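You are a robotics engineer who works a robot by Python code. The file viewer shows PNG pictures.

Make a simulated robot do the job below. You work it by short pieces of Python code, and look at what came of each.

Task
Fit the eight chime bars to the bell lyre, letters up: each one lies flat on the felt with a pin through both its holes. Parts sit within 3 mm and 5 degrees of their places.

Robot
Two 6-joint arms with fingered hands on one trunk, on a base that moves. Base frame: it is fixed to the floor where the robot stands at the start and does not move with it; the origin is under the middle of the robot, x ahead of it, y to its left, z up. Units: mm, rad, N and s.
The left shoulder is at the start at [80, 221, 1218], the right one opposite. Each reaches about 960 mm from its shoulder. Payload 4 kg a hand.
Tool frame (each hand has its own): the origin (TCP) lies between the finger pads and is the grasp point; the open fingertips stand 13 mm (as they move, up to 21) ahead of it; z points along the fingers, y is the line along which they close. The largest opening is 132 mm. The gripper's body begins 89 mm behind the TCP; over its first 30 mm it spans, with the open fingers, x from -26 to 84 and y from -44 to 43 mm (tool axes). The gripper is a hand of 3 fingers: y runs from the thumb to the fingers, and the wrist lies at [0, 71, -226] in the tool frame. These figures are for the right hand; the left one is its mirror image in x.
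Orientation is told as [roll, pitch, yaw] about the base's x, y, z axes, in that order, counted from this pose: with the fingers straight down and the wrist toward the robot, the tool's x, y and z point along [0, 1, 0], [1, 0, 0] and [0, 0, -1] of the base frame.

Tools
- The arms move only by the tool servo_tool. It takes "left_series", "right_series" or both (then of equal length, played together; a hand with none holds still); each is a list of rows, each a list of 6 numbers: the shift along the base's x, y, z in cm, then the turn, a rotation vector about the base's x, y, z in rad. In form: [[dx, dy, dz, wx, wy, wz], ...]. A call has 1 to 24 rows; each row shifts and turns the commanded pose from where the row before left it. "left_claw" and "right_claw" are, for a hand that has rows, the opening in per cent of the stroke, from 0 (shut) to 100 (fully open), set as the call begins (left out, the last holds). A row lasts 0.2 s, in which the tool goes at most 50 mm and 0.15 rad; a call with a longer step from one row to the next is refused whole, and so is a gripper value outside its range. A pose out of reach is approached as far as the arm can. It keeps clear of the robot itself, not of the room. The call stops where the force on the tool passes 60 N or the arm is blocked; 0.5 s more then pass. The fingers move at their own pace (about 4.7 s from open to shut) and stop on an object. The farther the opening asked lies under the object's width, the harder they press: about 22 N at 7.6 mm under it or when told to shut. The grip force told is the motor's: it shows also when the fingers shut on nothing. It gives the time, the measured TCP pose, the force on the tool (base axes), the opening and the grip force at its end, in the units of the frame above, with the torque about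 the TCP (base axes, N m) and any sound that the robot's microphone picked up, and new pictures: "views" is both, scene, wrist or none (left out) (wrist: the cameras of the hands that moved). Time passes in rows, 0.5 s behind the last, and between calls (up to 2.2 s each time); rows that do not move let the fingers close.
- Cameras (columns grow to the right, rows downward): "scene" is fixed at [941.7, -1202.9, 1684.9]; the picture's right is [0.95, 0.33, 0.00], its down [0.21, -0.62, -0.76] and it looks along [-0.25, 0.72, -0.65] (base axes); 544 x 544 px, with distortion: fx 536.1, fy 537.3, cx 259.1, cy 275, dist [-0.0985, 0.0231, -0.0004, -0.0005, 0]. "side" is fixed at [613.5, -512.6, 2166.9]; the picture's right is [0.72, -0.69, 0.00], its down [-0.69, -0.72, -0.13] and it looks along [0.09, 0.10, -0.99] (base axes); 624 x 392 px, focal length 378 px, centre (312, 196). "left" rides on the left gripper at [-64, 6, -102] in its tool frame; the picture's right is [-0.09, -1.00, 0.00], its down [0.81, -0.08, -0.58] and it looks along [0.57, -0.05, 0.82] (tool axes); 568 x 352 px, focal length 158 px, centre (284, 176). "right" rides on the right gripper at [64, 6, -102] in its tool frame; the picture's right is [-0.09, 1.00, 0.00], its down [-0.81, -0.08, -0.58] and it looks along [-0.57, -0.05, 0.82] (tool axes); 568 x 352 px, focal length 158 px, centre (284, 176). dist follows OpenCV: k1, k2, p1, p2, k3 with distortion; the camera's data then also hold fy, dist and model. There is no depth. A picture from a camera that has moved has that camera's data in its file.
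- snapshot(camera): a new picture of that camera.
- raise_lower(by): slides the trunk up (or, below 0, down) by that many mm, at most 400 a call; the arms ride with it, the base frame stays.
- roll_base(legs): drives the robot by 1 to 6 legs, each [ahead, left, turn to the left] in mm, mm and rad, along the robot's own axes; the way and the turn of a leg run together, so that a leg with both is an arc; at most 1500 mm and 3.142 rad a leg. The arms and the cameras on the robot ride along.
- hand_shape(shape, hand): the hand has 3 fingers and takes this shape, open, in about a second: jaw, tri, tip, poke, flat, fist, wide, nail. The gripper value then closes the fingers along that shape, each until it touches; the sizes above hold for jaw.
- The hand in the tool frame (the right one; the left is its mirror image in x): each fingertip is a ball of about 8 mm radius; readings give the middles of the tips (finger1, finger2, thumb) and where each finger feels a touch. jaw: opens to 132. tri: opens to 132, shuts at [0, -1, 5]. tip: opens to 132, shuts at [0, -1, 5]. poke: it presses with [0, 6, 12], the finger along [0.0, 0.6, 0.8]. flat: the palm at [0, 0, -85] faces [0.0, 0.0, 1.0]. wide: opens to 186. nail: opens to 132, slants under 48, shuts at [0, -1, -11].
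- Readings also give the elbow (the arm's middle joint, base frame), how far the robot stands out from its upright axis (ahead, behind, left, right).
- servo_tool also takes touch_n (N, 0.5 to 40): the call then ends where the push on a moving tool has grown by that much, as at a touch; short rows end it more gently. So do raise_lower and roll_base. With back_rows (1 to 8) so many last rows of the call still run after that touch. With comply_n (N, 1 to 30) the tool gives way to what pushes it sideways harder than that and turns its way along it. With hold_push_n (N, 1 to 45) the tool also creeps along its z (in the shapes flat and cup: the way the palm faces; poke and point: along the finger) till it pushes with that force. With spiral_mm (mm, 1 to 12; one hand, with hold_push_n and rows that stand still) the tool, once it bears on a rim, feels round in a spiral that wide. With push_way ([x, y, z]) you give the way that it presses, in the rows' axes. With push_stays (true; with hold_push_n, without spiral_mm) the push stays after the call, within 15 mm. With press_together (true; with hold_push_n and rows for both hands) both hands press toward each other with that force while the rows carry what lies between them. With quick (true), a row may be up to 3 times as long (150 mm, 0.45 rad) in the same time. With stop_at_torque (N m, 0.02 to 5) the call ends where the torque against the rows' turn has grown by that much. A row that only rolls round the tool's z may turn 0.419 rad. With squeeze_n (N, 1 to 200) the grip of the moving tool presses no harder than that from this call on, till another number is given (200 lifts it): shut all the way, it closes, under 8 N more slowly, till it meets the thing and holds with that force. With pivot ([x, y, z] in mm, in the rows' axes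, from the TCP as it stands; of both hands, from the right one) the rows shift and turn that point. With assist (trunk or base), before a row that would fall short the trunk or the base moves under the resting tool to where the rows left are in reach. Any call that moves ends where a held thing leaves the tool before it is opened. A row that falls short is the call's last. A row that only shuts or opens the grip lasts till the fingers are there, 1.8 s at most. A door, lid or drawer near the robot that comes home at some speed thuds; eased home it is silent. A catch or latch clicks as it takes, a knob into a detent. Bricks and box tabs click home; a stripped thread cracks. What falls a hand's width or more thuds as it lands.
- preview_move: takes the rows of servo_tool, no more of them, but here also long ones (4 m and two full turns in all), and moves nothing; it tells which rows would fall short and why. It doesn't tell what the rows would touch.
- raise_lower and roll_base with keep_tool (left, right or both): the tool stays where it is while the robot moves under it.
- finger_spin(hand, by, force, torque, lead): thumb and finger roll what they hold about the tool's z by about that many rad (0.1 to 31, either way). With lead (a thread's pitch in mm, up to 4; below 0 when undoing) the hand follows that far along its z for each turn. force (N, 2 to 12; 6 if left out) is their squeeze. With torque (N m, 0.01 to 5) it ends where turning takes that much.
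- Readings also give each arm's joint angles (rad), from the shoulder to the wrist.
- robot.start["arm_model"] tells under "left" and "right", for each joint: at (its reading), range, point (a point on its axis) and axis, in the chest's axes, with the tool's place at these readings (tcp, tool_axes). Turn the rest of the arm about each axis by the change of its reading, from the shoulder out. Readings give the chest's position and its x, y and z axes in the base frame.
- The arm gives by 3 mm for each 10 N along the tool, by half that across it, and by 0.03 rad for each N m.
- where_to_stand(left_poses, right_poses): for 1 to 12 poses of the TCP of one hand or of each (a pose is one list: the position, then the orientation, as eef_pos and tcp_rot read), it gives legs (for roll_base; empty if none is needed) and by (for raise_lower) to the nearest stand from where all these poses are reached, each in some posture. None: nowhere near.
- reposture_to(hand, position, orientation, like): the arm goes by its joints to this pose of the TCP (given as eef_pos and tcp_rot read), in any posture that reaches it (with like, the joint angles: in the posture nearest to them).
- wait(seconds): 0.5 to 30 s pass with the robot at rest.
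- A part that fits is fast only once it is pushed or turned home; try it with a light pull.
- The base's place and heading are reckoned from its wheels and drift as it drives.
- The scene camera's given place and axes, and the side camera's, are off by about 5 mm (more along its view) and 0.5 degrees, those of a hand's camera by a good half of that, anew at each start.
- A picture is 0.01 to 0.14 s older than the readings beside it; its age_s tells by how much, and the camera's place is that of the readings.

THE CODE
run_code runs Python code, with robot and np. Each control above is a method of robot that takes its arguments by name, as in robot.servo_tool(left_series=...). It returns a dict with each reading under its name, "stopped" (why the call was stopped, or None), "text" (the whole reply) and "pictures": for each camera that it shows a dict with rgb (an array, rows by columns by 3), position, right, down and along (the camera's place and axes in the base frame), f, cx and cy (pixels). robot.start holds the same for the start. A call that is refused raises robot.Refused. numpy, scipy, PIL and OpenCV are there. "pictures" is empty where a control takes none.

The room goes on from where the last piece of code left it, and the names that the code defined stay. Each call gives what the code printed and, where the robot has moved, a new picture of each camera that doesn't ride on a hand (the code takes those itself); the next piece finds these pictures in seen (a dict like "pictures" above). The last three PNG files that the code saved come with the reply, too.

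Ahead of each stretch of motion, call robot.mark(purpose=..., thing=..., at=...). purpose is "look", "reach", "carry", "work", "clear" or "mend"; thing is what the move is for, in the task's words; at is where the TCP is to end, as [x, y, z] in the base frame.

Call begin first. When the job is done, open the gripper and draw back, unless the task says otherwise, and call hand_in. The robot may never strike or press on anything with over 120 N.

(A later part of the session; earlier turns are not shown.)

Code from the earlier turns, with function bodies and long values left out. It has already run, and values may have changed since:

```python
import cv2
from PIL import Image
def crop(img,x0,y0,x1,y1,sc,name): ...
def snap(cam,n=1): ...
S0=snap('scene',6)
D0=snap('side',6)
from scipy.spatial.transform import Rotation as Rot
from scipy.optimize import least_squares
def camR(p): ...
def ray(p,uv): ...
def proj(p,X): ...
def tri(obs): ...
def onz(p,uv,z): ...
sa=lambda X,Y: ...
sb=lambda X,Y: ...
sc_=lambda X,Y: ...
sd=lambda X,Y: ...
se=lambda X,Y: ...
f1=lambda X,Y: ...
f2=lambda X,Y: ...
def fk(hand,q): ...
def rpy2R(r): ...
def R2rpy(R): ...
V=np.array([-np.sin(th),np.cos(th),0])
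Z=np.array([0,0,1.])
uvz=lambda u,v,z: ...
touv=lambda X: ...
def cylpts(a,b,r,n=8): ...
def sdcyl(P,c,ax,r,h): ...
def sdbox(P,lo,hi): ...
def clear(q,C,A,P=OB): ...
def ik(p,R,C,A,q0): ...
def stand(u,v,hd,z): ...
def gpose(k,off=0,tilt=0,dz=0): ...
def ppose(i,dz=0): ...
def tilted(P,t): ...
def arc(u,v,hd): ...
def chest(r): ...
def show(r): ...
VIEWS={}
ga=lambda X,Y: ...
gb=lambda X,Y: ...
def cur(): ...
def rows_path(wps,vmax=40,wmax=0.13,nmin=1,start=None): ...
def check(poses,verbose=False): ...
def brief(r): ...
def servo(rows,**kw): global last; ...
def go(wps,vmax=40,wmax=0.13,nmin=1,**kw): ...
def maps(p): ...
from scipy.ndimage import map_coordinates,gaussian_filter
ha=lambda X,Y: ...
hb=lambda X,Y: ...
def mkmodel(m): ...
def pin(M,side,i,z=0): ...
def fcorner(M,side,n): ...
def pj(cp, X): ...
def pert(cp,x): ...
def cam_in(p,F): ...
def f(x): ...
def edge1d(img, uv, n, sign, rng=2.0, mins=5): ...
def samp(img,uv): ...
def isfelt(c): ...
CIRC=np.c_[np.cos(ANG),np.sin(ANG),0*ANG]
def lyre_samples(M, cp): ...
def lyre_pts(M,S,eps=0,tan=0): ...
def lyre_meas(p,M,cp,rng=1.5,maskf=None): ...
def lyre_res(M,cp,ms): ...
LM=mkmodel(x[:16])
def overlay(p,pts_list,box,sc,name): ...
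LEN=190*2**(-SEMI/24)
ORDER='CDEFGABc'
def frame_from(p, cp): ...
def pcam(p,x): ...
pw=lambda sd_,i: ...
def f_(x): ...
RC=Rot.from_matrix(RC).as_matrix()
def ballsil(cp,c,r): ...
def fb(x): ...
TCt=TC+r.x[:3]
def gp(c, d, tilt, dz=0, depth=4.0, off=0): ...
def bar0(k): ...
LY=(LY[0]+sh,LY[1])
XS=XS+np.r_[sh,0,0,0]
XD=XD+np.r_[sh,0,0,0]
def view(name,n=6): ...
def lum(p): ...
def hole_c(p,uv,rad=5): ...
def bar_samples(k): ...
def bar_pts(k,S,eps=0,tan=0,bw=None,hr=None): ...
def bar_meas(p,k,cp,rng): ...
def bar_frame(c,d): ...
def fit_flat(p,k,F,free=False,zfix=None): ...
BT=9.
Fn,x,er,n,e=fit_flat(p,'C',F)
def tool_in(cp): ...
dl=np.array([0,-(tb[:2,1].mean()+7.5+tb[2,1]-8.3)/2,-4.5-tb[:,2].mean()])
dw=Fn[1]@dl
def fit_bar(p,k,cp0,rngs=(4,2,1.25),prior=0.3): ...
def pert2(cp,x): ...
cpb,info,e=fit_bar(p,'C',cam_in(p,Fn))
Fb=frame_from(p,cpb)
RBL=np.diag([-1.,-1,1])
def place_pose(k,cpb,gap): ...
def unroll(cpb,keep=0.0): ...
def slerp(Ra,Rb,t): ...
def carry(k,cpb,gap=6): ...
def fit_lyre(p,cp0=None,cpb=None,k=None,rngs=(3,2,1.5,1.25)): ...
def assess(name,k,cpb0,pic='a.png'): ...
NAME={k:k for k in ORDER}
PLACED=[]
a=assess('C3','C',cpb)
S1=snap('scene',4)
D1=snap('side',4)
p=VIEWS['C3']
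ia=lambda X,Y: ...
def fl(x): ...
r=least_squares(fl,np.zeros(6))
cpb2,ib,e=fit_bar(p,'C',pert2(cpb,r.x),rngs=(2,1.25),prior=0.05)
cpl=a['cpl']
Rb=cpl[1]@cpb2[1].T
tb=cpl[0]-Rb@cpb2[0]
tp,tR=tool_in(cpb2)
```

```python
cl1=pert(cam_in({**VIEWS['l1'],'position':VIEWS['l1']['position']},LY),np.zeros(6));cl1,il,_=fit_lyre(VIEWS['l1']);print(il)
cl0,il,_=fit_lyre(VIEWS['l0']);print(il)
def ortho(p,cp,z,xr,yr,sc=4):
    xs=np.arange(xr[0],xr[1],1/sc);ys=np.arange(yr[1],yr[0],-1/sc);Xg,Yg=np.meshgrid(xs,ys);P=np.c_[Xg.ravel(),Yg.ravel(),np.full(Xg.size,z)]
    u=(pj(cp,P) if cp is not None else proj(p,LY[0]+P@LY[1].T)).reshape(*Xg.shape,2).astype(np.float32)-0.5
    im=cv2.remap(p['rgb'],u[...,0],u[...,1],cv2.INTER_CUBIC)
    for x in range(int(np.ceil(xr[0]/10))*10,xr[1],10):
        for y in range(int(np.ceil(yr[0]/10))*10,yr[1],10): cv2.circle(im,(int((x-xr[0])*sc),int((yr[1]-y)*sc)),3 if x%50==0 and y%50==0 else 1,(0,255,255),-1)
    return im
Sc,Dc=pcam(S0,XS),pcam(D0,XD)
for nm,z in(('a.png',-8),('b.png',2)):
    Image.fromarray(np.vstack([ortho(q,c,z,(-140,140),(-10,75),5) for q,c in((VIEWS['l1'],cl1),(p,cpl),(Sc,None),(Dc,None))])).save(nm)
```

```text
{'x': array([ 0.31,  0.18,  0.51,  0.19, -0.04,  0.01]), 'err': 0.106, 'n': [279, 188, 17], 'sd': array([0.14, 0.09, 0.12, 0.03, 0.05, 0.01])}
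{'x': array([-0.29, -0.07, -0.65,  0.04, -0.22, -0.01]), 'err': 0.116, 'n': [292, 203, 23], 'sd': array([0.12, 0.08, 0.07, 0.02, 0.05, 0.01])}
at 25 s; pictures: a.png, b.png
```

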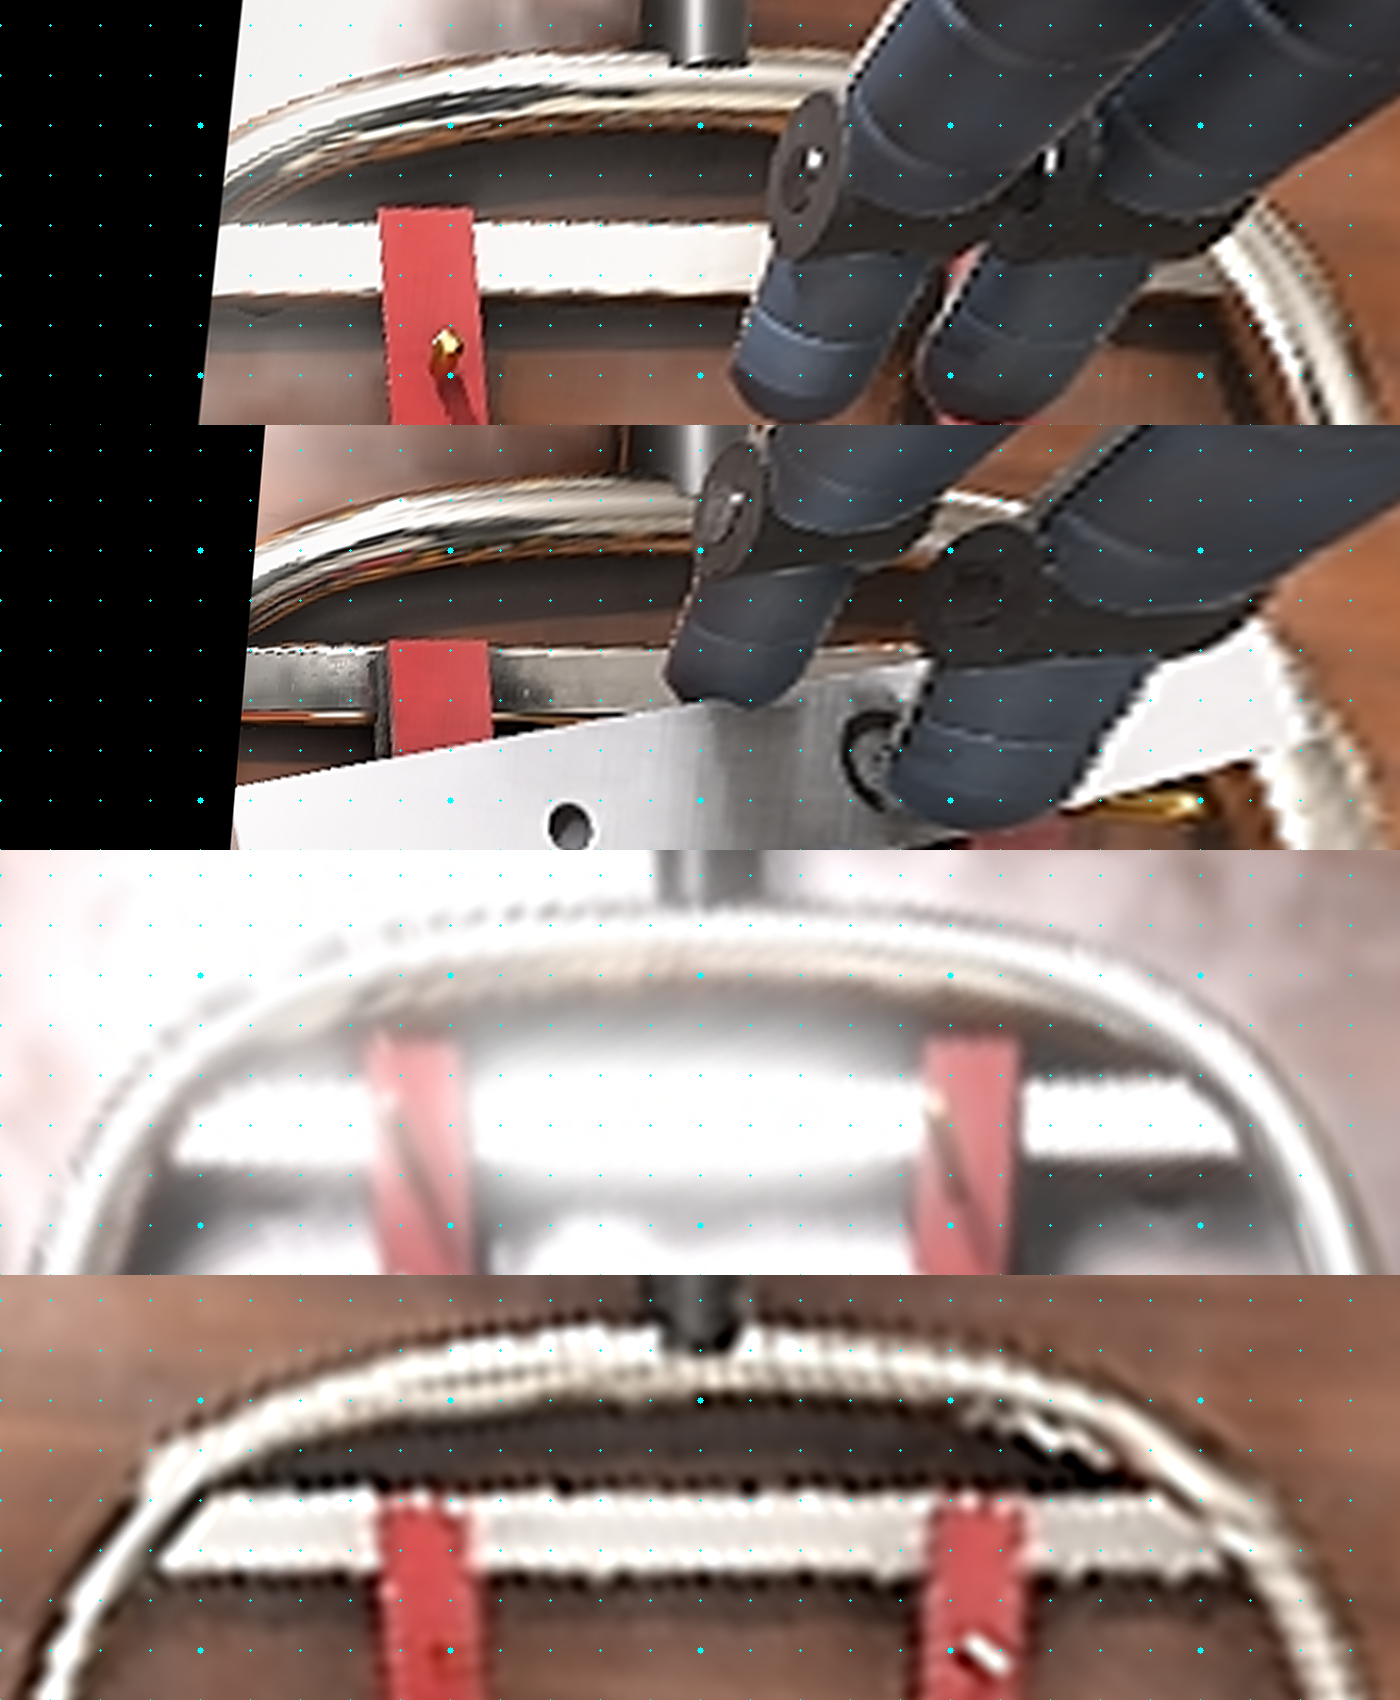

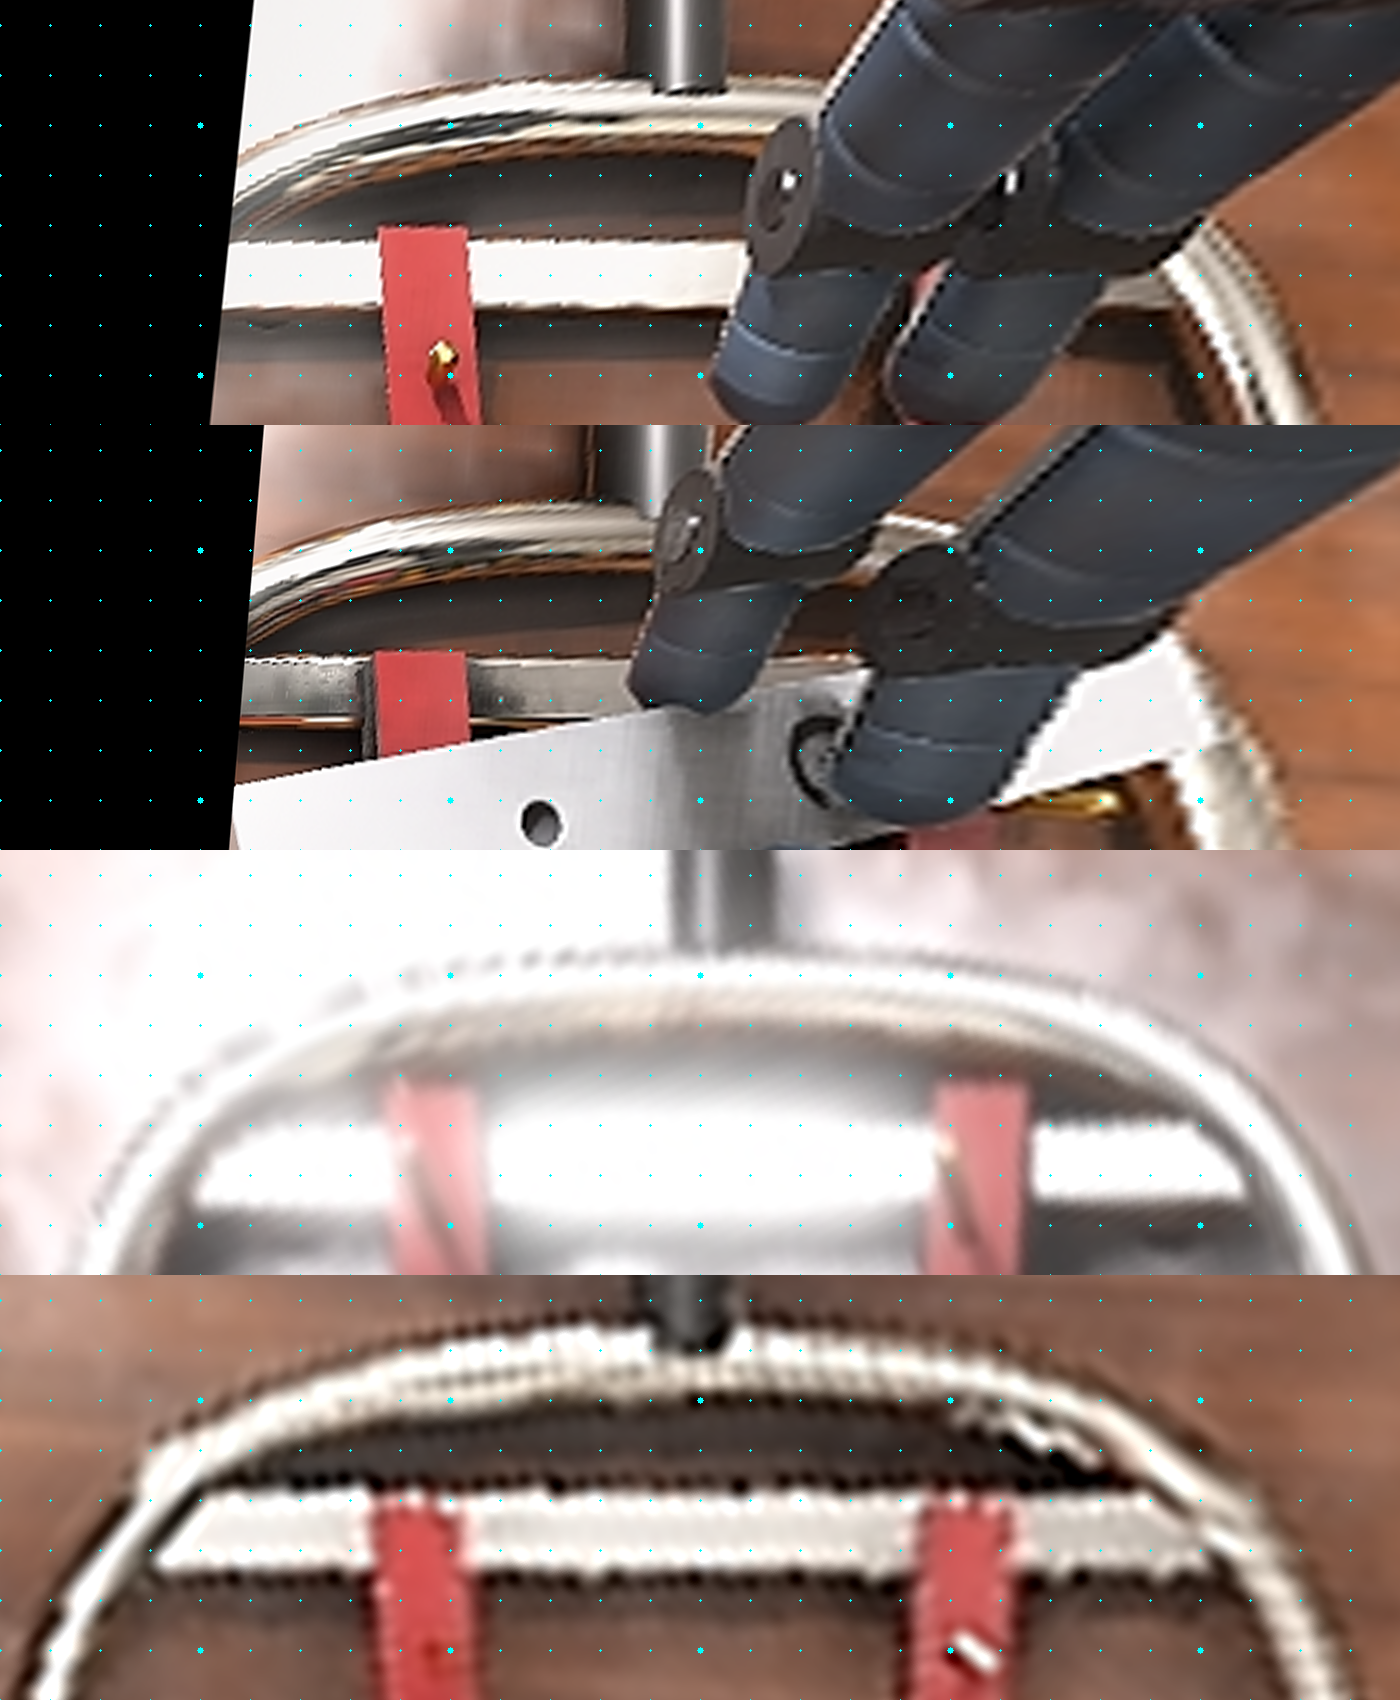

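```python
def rel(cpl,Rb,tb,Rt,tt):
    tp,tR=tool_in(cpl);dR=Rt@Rb.T;dp=tt+dR@(tp-tb)-tp
    return LY[1]@dp,LY[1]@Rot.from_matrix(dR).as_rotvec()
def relrows(dp,dr,n): return [list(np.r_[np.array(dp)/10,dr]/n)]*n
dp,dr=rel(cpl,Rb,tb,RBL,np.array([-2,17.5,9.5]));print(dp,dr)
p0,R0_=cur();print(check([(p0+dp,Rot.from_rotvec(dr).as_matrix()@R0_)],True))
robot.mark(purpose='mend',thing='chime bar low C',at=(p0+dp).round().tolist())
dz=np.array([0,0,dp[2]])
servo(relrows(dp-dz*0.8,dr*np.array([0.5,0.2,1]),4)+relrows(dz*0.8,dr*np.array([0.5,0.8,0]),5),touch_n=5)
a=assess('C4','C',cpb2) if False else None
def assess(name,k,cpb0,pic='a.png',prior=0.3,p=None):
    p=p or view(name);i=ORDER.index(k)
    cpb,ib,eb=fit_bar(p,k,cpb0,prior=prior);cpl,il,el=fit_lyre(p,None,cpb,k);print('bar',ib);print('lyre',il)
    Rb=cpl[1]@cpb[1].T;tb=cpl[0]-Rb@cpb[0];s_=LM['s'][i]/2
    hs=np.array([tb+Rb@[s_,0,-BT]-pin(LM,-1,i,LM['h']),tb+Rb@[-s_,0,-BT]-pin(LM,1,i,LM['h'])])
    rv=Rot.from_matrix(Rb@RBL.T).as_rotvec();print('hole bottoms - pin tops: near',hs[0],'far',hs[1],'rot deg',np.degrees(rv))
    tp,tR=tool_in(cpb);print('tips in bar',(tp+p['tips']@tR.T).round(1).tolist())
    circ=np.vstack([pin(LM,sd_,j,LM['h'])+CIRC[::4]*1.5 for sd_ in(-1,1) for j in range(8)])
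    overlay(p,[(pj(cpb,bar_pts(k,bar_samples(k))),(255,0,0)),(el,(0,255,0)),(pj(cpl,circ),(0,120,255))],(100,0,470,250),4,pic)
    return dict(p=p,cpb=cpb,cpl=cpl,hs=hs,rv=rv,Rb=Rb,tb=tb,ib=ib,il=il)
a=assess('C4','C',cpb2,prior=0.05)
```

```text
[ -1.8   11.66 -18.69] [ 0.13 -0.2  -0.19]
[ 891.8  -402.69  998.71] [ 0.88 -0.08  0.    1.9   2.49  1.68  2.04] 0.0 0.33 210
(np.float64(210.2), np.float64(0.33))
t 27.8 stop None pos [796.8, -569.0, 999.6] [-0.422, -0.179, 1.308] F [-1.5, 1.5, 0.0] M [-0.03, -0.07, 0.03] open 17.8 16.2 [[11.7, 21.4, 5.0], [-12.3, 4.6, -0.3], [0.0, -14.8, 3.7]] chest z 1542.6 {'right_touch': [[10.0, 15.7, 4.4], [-6.6, 0.9, 9.3], [0.7, -8.6, 3.8]], "right joints allow a turn about the tool's z of": [0.698, -1.571]}
bar {'err': 0.101, 'n': [90, 15, 34], 'bias': 0.01, 'sd': array([0.03, 0.03, 0.06, 0.54, 0.04, 0.02])}
lyre {'x': array([ 0.4 ,  0.85,  0.31,  0.07,  0.1 , -0.04]), 'err': 0.111, 'n': [138, 57, 2], 'sd': array([0.08, 0.07, 0.12, 0.03, 0.04, 0.02])}
hole bottoms - pin tops: near [ -0.34  16.98 -17.8 ] far [ -0.36  15.6  -19.49] rot deg [ 0.31  0.92 -0.76]
tips in bar [[17.2, -19.5, -2.3], [0.7, 2.3, 9.5], [12.6, 18.3, -2.7]]
at 28 s; pictures: scene, side, a.png
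```

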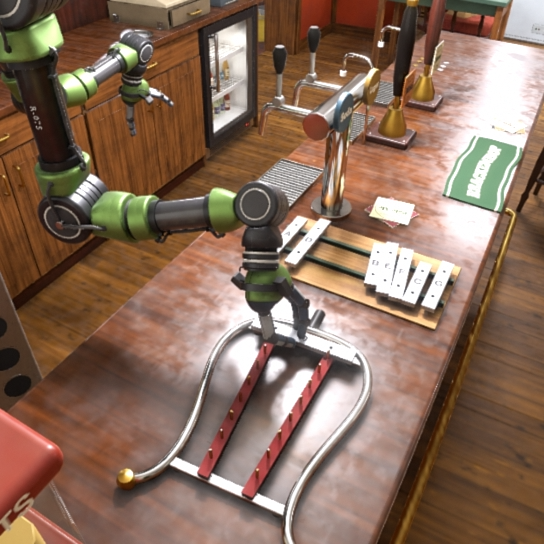

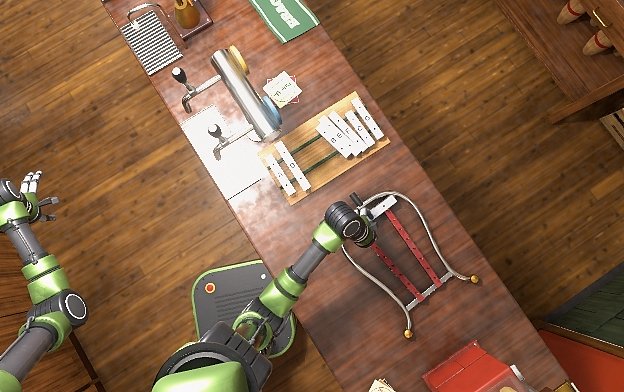

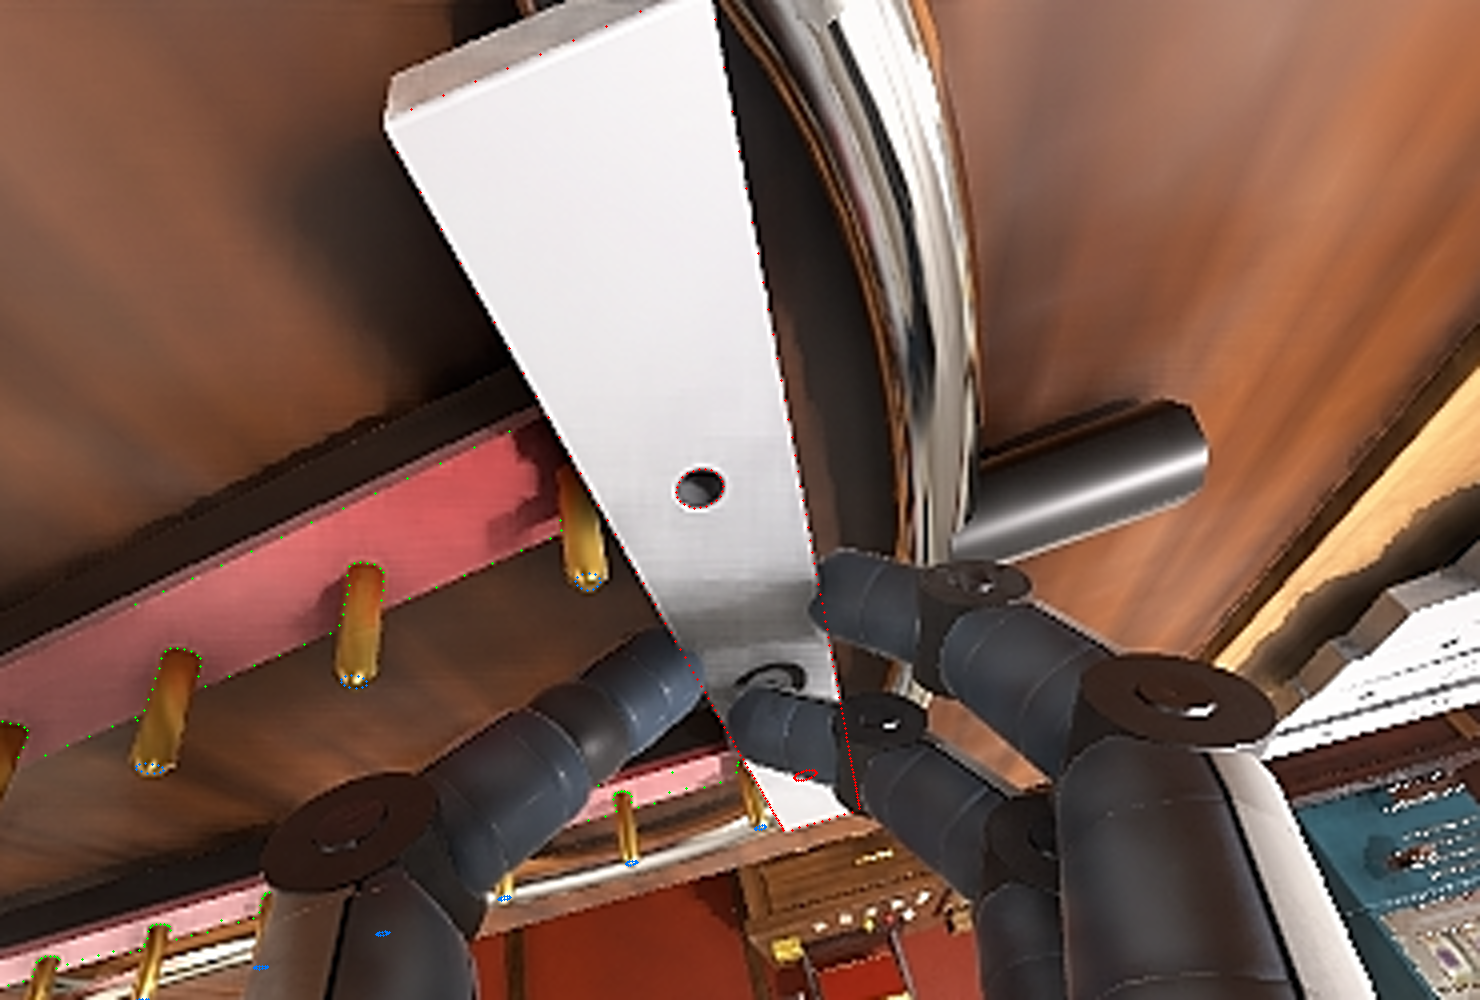

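```python
RT0=np.diag([1.,-1,-1])  # upright tool in bar frame
def to_tool(cpl,tt,Rt):
    tp,tR=tool_in(cpl);return LY[1]@(tt-tp),LY[1]@Rot.from_matrix(Rt@tR.T).as_rotvec()
Rf=Rot.from_euler('z',a['rv'][2]).as_matrix()@RBL
dp,dr=to_tool(a['cpl'],np.array([a['tb'][0],a['tb'][1],9+13]),Rf@RT0);print(dp,dr)
rows=[[0,0,-0.05,0,0,0],[0,0,0.35,0,0,0],[0,0,0.6,0,0,0]]+relrows(dp-[0,0,9],dr,5)
servo(rows,right_claw=27)
p=view('C5');cpl,il,_=fit_lyre(p);print(il)
cpb0=((cpl[0]-np.r_[a['tb'][:2],9])@Rf,Rf.T@cpl[1])
a=assess('C5','C',cpb0,prior=1,p=p)
```

```text
[12.45  2.84  7.86] [-0.1   0.45  0.19]
t 30.8 stop None pos [809.5, -567.0, 1005.1] [0.005, 0.005, 1.455] F [0.5, 0.1, 0.3] M [0.01, -0.02, -0.03] open 35.7 0.0 [[11.8, 25.8, 4.9], [-11.8, 25.6, 4.5], [-0.5, -26.1, 3.7]] chest z 1541.2 {"right joints allow a turn about the tool's z of": [0.0, -1.222]}
{'x': array([-1.24,  1.02, -0.54,  0.29, -0.1 , -0.15]), 'err': 0.115, 'n': [220, 115, 7], 'sd': array([0.09, 0.06, 0.11, 0.03, 0.04, 0.01])}
bar {'err': 0.127, 'n': [134, 9, 48], 'bias': 0.07, 'sd': array([0.04, 0.02, 0.12, 0.21, 0.08, 0.02])}
lyre {'x': array([-1.24,  1.02, -0.54,  0.29, -0.1 , -0.15]), 'err': 0.115, 'n': [220, 115, 7], 'sd': array([0.09, 0.06, 0.11, 0.03, 0.04, 0.01])}
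hole bottoms - pin tops: near [  0.37  16.89 -19.22] far [  0.37  15.56 -19.29] rot deg [-0.07  0.04 -0.73]
tips in bar [[11.9, -25.4, 5.9], [-11.7, -25.1, 6.3], [-0.1, 26.5, 7.0]]
at 31 s; pictures: scene, side, a.png
```

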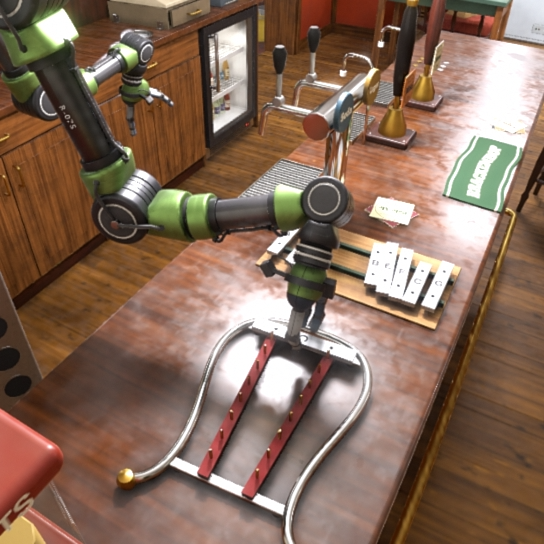

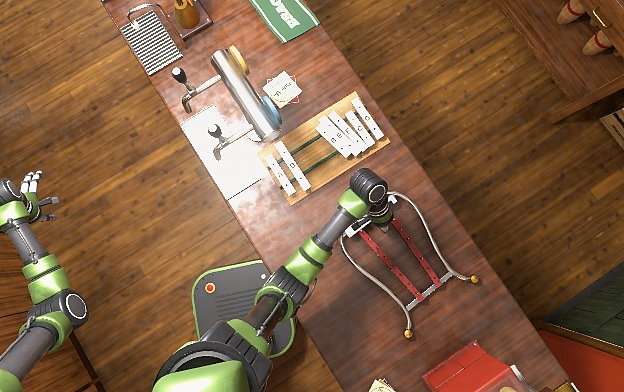

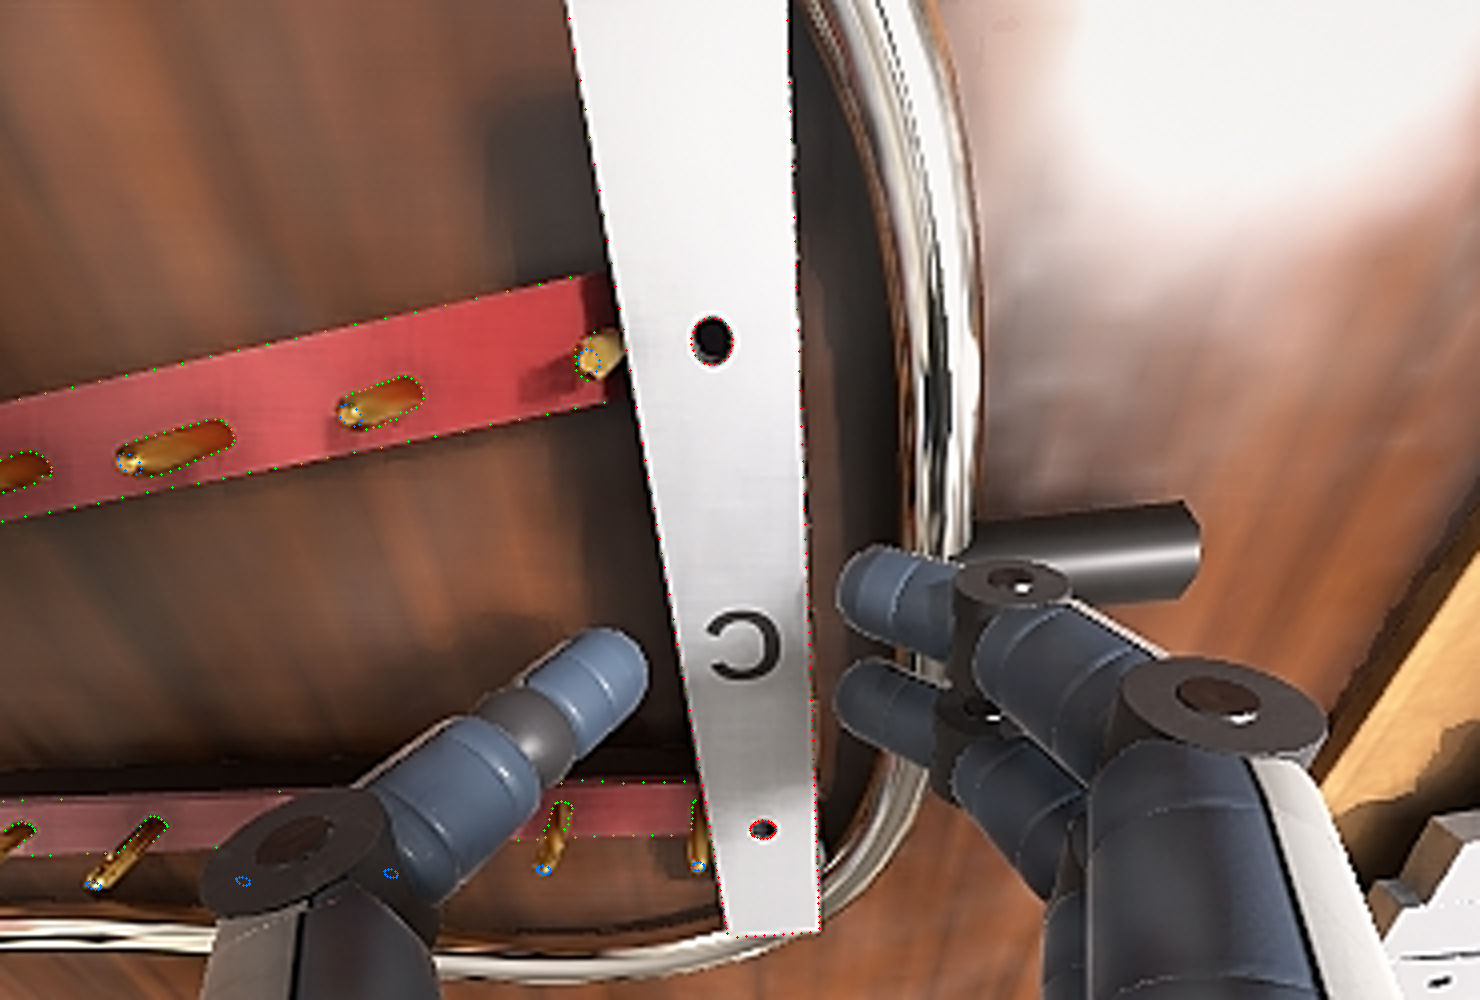

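```python
BT=10.
tp,tR=tool_in(a['cpb']);tb_=tp+a['p']['tips']@tR.T
dl=np.array([-tb_[:,0].mean(),-(tb_[:2,1].mean()+tb_[2,1])/2+0.3,-5.5-tb_[:,2].mean()]);dw=LY[1]@a['Rb']@dl;print(dl)
servo(relrows(dw,np.zeros(3),3))
servo([[0]*6]*3,right_claw=10,squeeze_n=13)
a=assess('C6','C',(a['cpb'][0]+dl,a['cpb'][1]))
```

```text
[ -0.04  -0.32 -11.91]
t 31.9 stop None pos [810.1, -566.4, 995.2] [0.005, 0.005, 1.455] F [0.3, -0.7, -0.4] M [0.01, 0.04, 0.0] open 35.7 0.3 [[11.8, 25.8, 4.9], [-11.8, 25.6, 4.5], [-0.5, -26.1, 3.7]] chest z 1541.2 {"right joints allow a turn about the tool's z of": [0.175, -1.222]}
t 34.1 stop None pos [810.1, -566.1, 994.9] [0.005, 0.005, 1.457] F [-0.5, 0.0, 0.7] M [0.03, -0.01, 0.0] open 23.9 12.7 [[12.3, 19.5, 4.8], [-11.5, 18.8, 4.7], [-0.7, -19.1, 2.9]] chest z 1541.2 {'right_mean force': [-0.12, 0.0, 0.13], 'right_touch': [[11.2, 13.1, 5.4], [-12.1, 12.4, 4.7], [0.5, -13.1, 3.4]], "right joints allow a turn about the tool's z of": [0.175, -1.222]}
bar {'err': 0.161, 'n': [128, 9, 48], 'bias': 0.07, 'sd': array([0.05, 0.02, 0.11, 0.5 , 0.07, 0.02])}
lyre {'x': array([-0.19, -0.72, -0.5 ,  0.17,  0.06, -0.1 ]), 'err': 0.122, 'n': [202, 97, 0], 'sd': array([0.09, 0.06, 0.11, 0.03, 0.04, 0.01])}
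hole bottoms - pin tops: near [  0.47  16.78 -20.32] far [  0.47  15.53 -20.49] rot deg [-0.48  0.09 -0.68]
tips in bar [[12.8, -19.7, -6.2], [-11.0, -18.9, -6.2], [-0.1, 19.0, -4.7]]
at 34 s; pictures: scene, side, a.png
```

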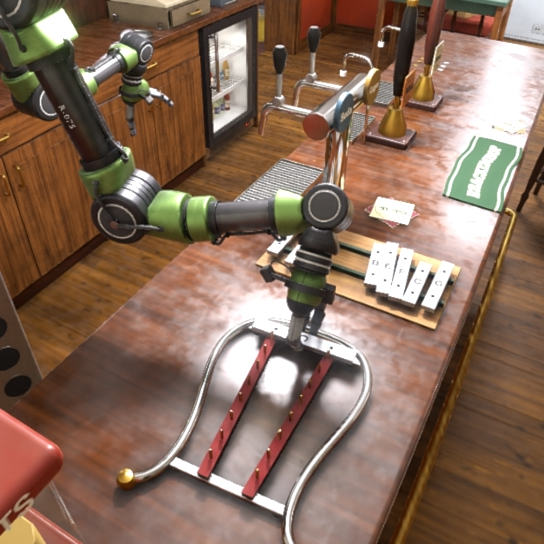

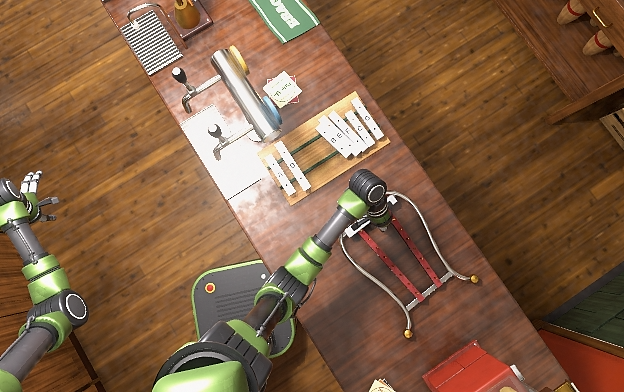

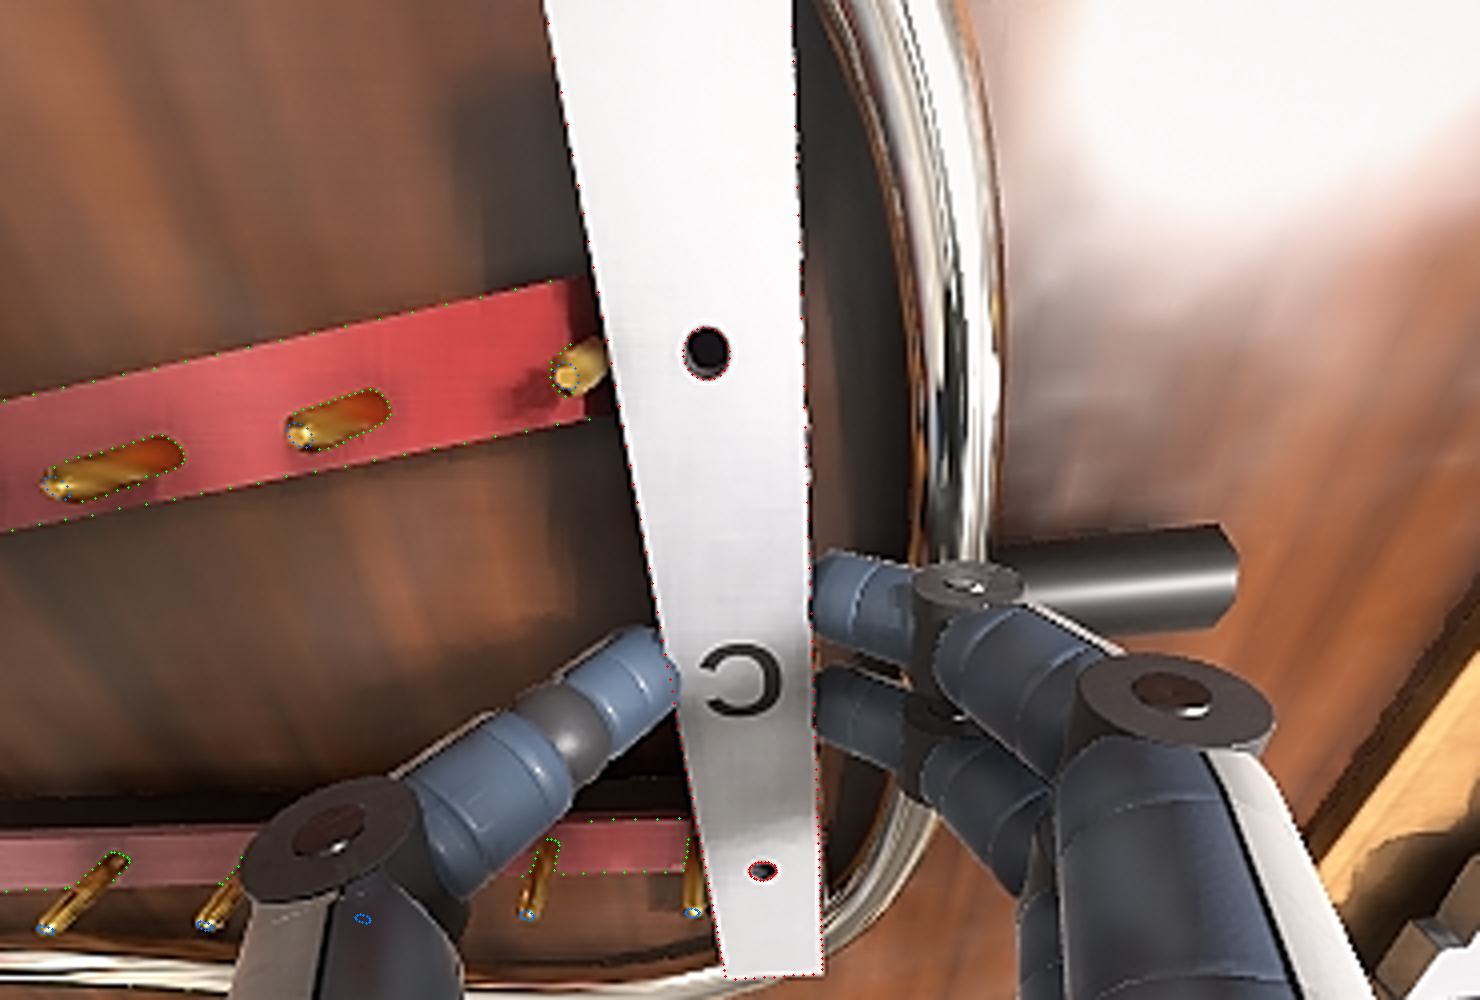

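```python
robot.mark(purpose='carry',thing='chime bar low C',at=place_pose('C',a['cpb'],-LM['h'])[0].round().tolist())
y=LY[1][:,1]
servo([list(np.r_[(y*0.4+Z*4)/10,0,0,0]),[0,0,0.8,0,0,0],[0,0,0.8,0,0,0],[0,0,0.5,0,0,0]])
a=assess('C7','C',a['cpb'])
```

```text
t 35.4 stop None pos [809.0, -564.0, 1019.6] [0.005, 0.005, 1.457] F [0.0, 0.2, -1.7] M [-0.02, -0.03, 0.02] open 23.9 12.4 [[12.3, 19.5, 4.8], [-11.5, 18.8, 4.7], [-0.7, -19.1, 2.9]] chest z 1541.2 {'right_touch': [[12.6, 12.7, 4.6], [-11.3, 12.5, 5.2], [0.1, -13.4, 3.5]], "right joints allow a turn about the tool's z of": [0.0, -1.222]}
bar {'err': 0.146, 'n': [129, 9, 48], 'bias': -0.03, 'sd': array([0.04, 0.02, 0.11, 0.56, 0.07, 0.02])}
lyre {'x': array([ 0.61,  1.29, -0.34,  0.23, -0.02, -0.  ]), 'err': 0.123, 'n': [221, 143, 7], 'sd': array([0.12, 0.09, 0.16, 0.04, 0.05, 0.01])}
hole bottoms - pin tops: near [-0.59 17.88  6.14] far [-0.61 16.29  5.38] rot deg [-1.05  0.43 -0.87]
tips in bar [[12.7, -19.7, -6.2], [-11.1, -19.0, -6.1], [-0.3, 18.9, -5.0]]
at 35 s; pictures: scene, side, a.png
```

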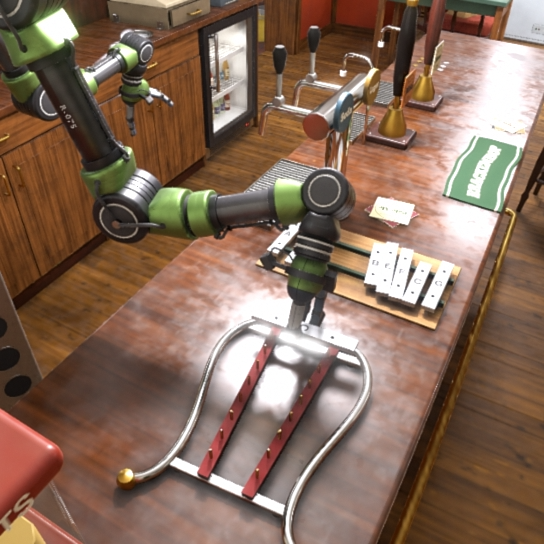

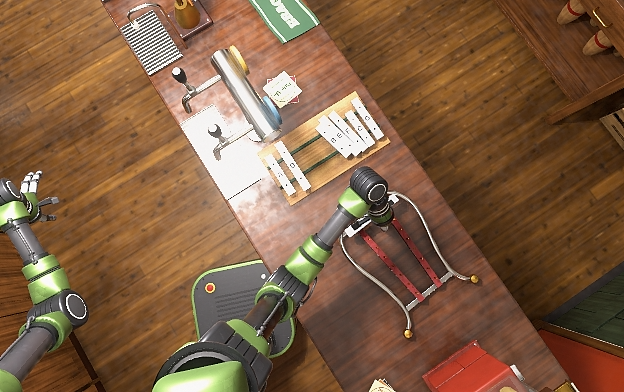

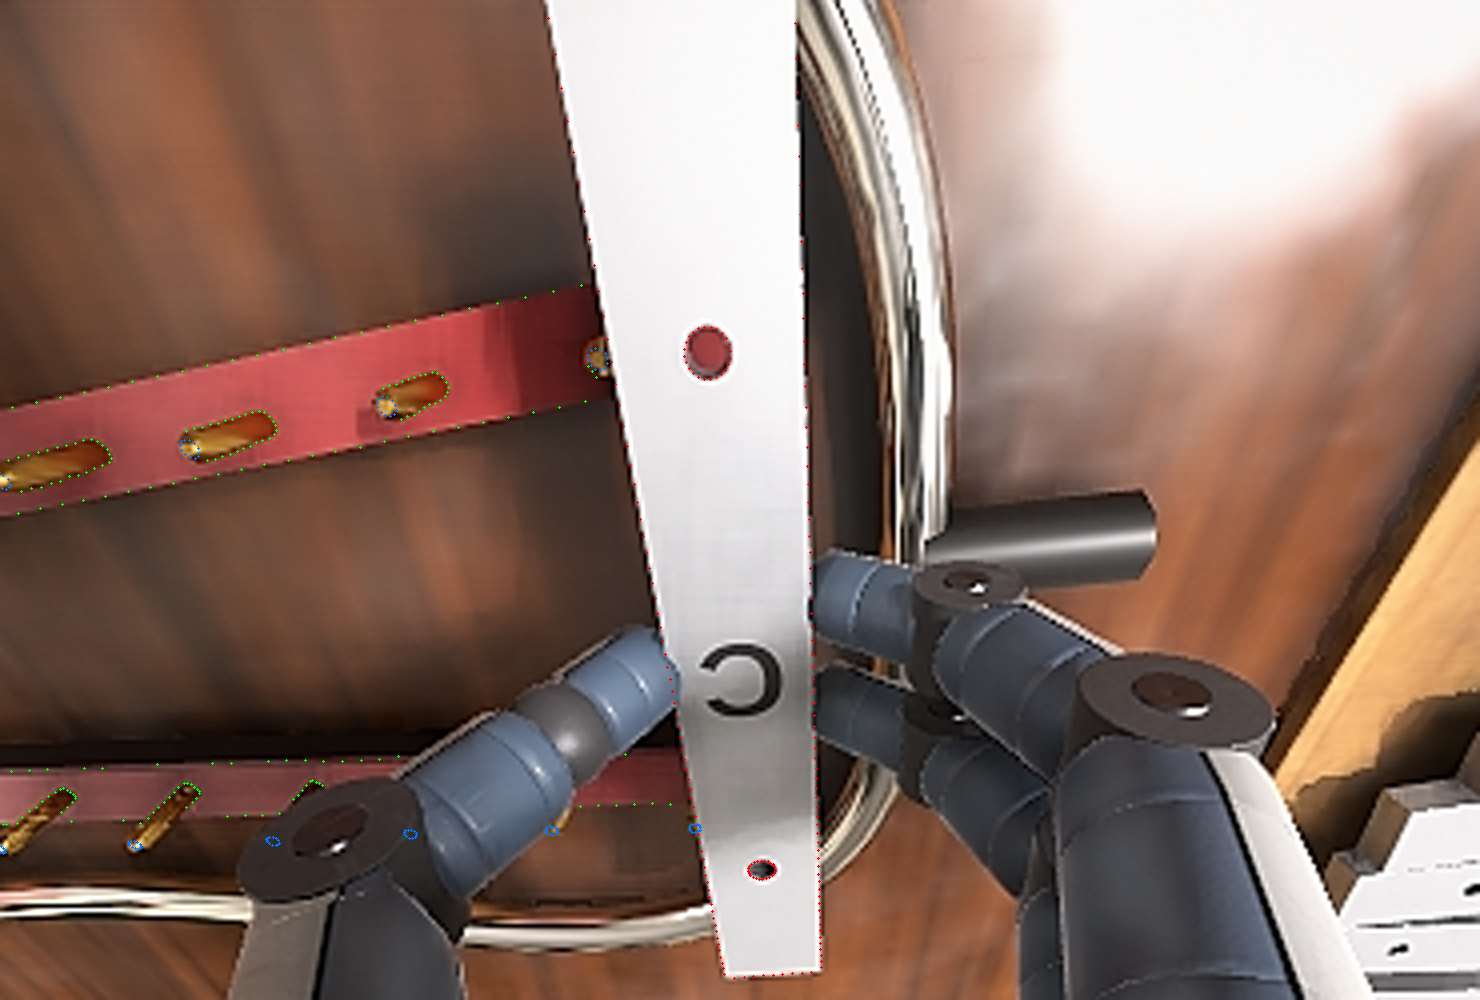

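```python
def corr(a,k,gap,rollgain=0.0):
    i=ORDER.index(k);rv=a['rv']*[rollgain,1,1];dR=Rot.from_rotvec(-rv).as_matrix()
    tp,tR=tool_in(a['cpl']);mid=a['tb']+a['Rb']@[0,0,-BT*0.7];tt=np.array([0,-36*i,LM['h']+gap+BT*0.3])
    return LY[1]@(tt+dR@(tp-mid)-tp),LY[1]@(-rv)
dp,dr=corr(a,'C',2.5);print(dp,dr)
servo(relrows(dp,dr,3))
a=assess('C8','C',a['cpb'])
crop(a['p']['rgb'],255,66,299,110,16,'b.png')
```

```text
[ -1.17 -17.11  -3.26] [-0.   -0.01  0.02]
t 36.4 stop None pos [809.7, -582.0, 1015.7] [-0.001, -0.001, 1.466] F [-1.4, -0.1, -1.0] M [0.03, 0.01, -0.02] open 23.9 12.6 [[12.3, 19.5, 4.8], [-11.5, 18.8, 4.7], [-0.7, -19.1, 2.9]] chest z 1541.2 {'right_touch': [[11.3, 13.1, 4.9], [-12.3, 12.6, 5.0], [0.0, -12.5, 3.1]], "right joints allow a turn about the tool's z of": [0.175, -1.222]}
bar {'err': 0.137, 'n': [125, 9, 48], 'bias': -0.02, 'sd': array([0.04, 0.02, 0.11, 0.48, 0.07, 0.02])}
lyre {'x': array([ 0.1 ,  1.25, -0.65,  0.2 ,  0.03, -0.11]), 'err': 0.132, 'n': [219, 137, 19], 'sd': array([0.11, 0.08, 0.1 , 0.03, 0.05, 0.01])}
hole bottoms - pin tops: near [0.85 0.39 3.15] far [ 0.85 -0.34  2.87] rot deg [-0.96  0.15 -0.4 ]
tips in bar [[12.7, -19.7, -6.3], [-11.1, -19.0, -6.1], [-0.3, 19.0, -5.1]]
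at 36 s; pictures: scene, side, a.png, b.png
```

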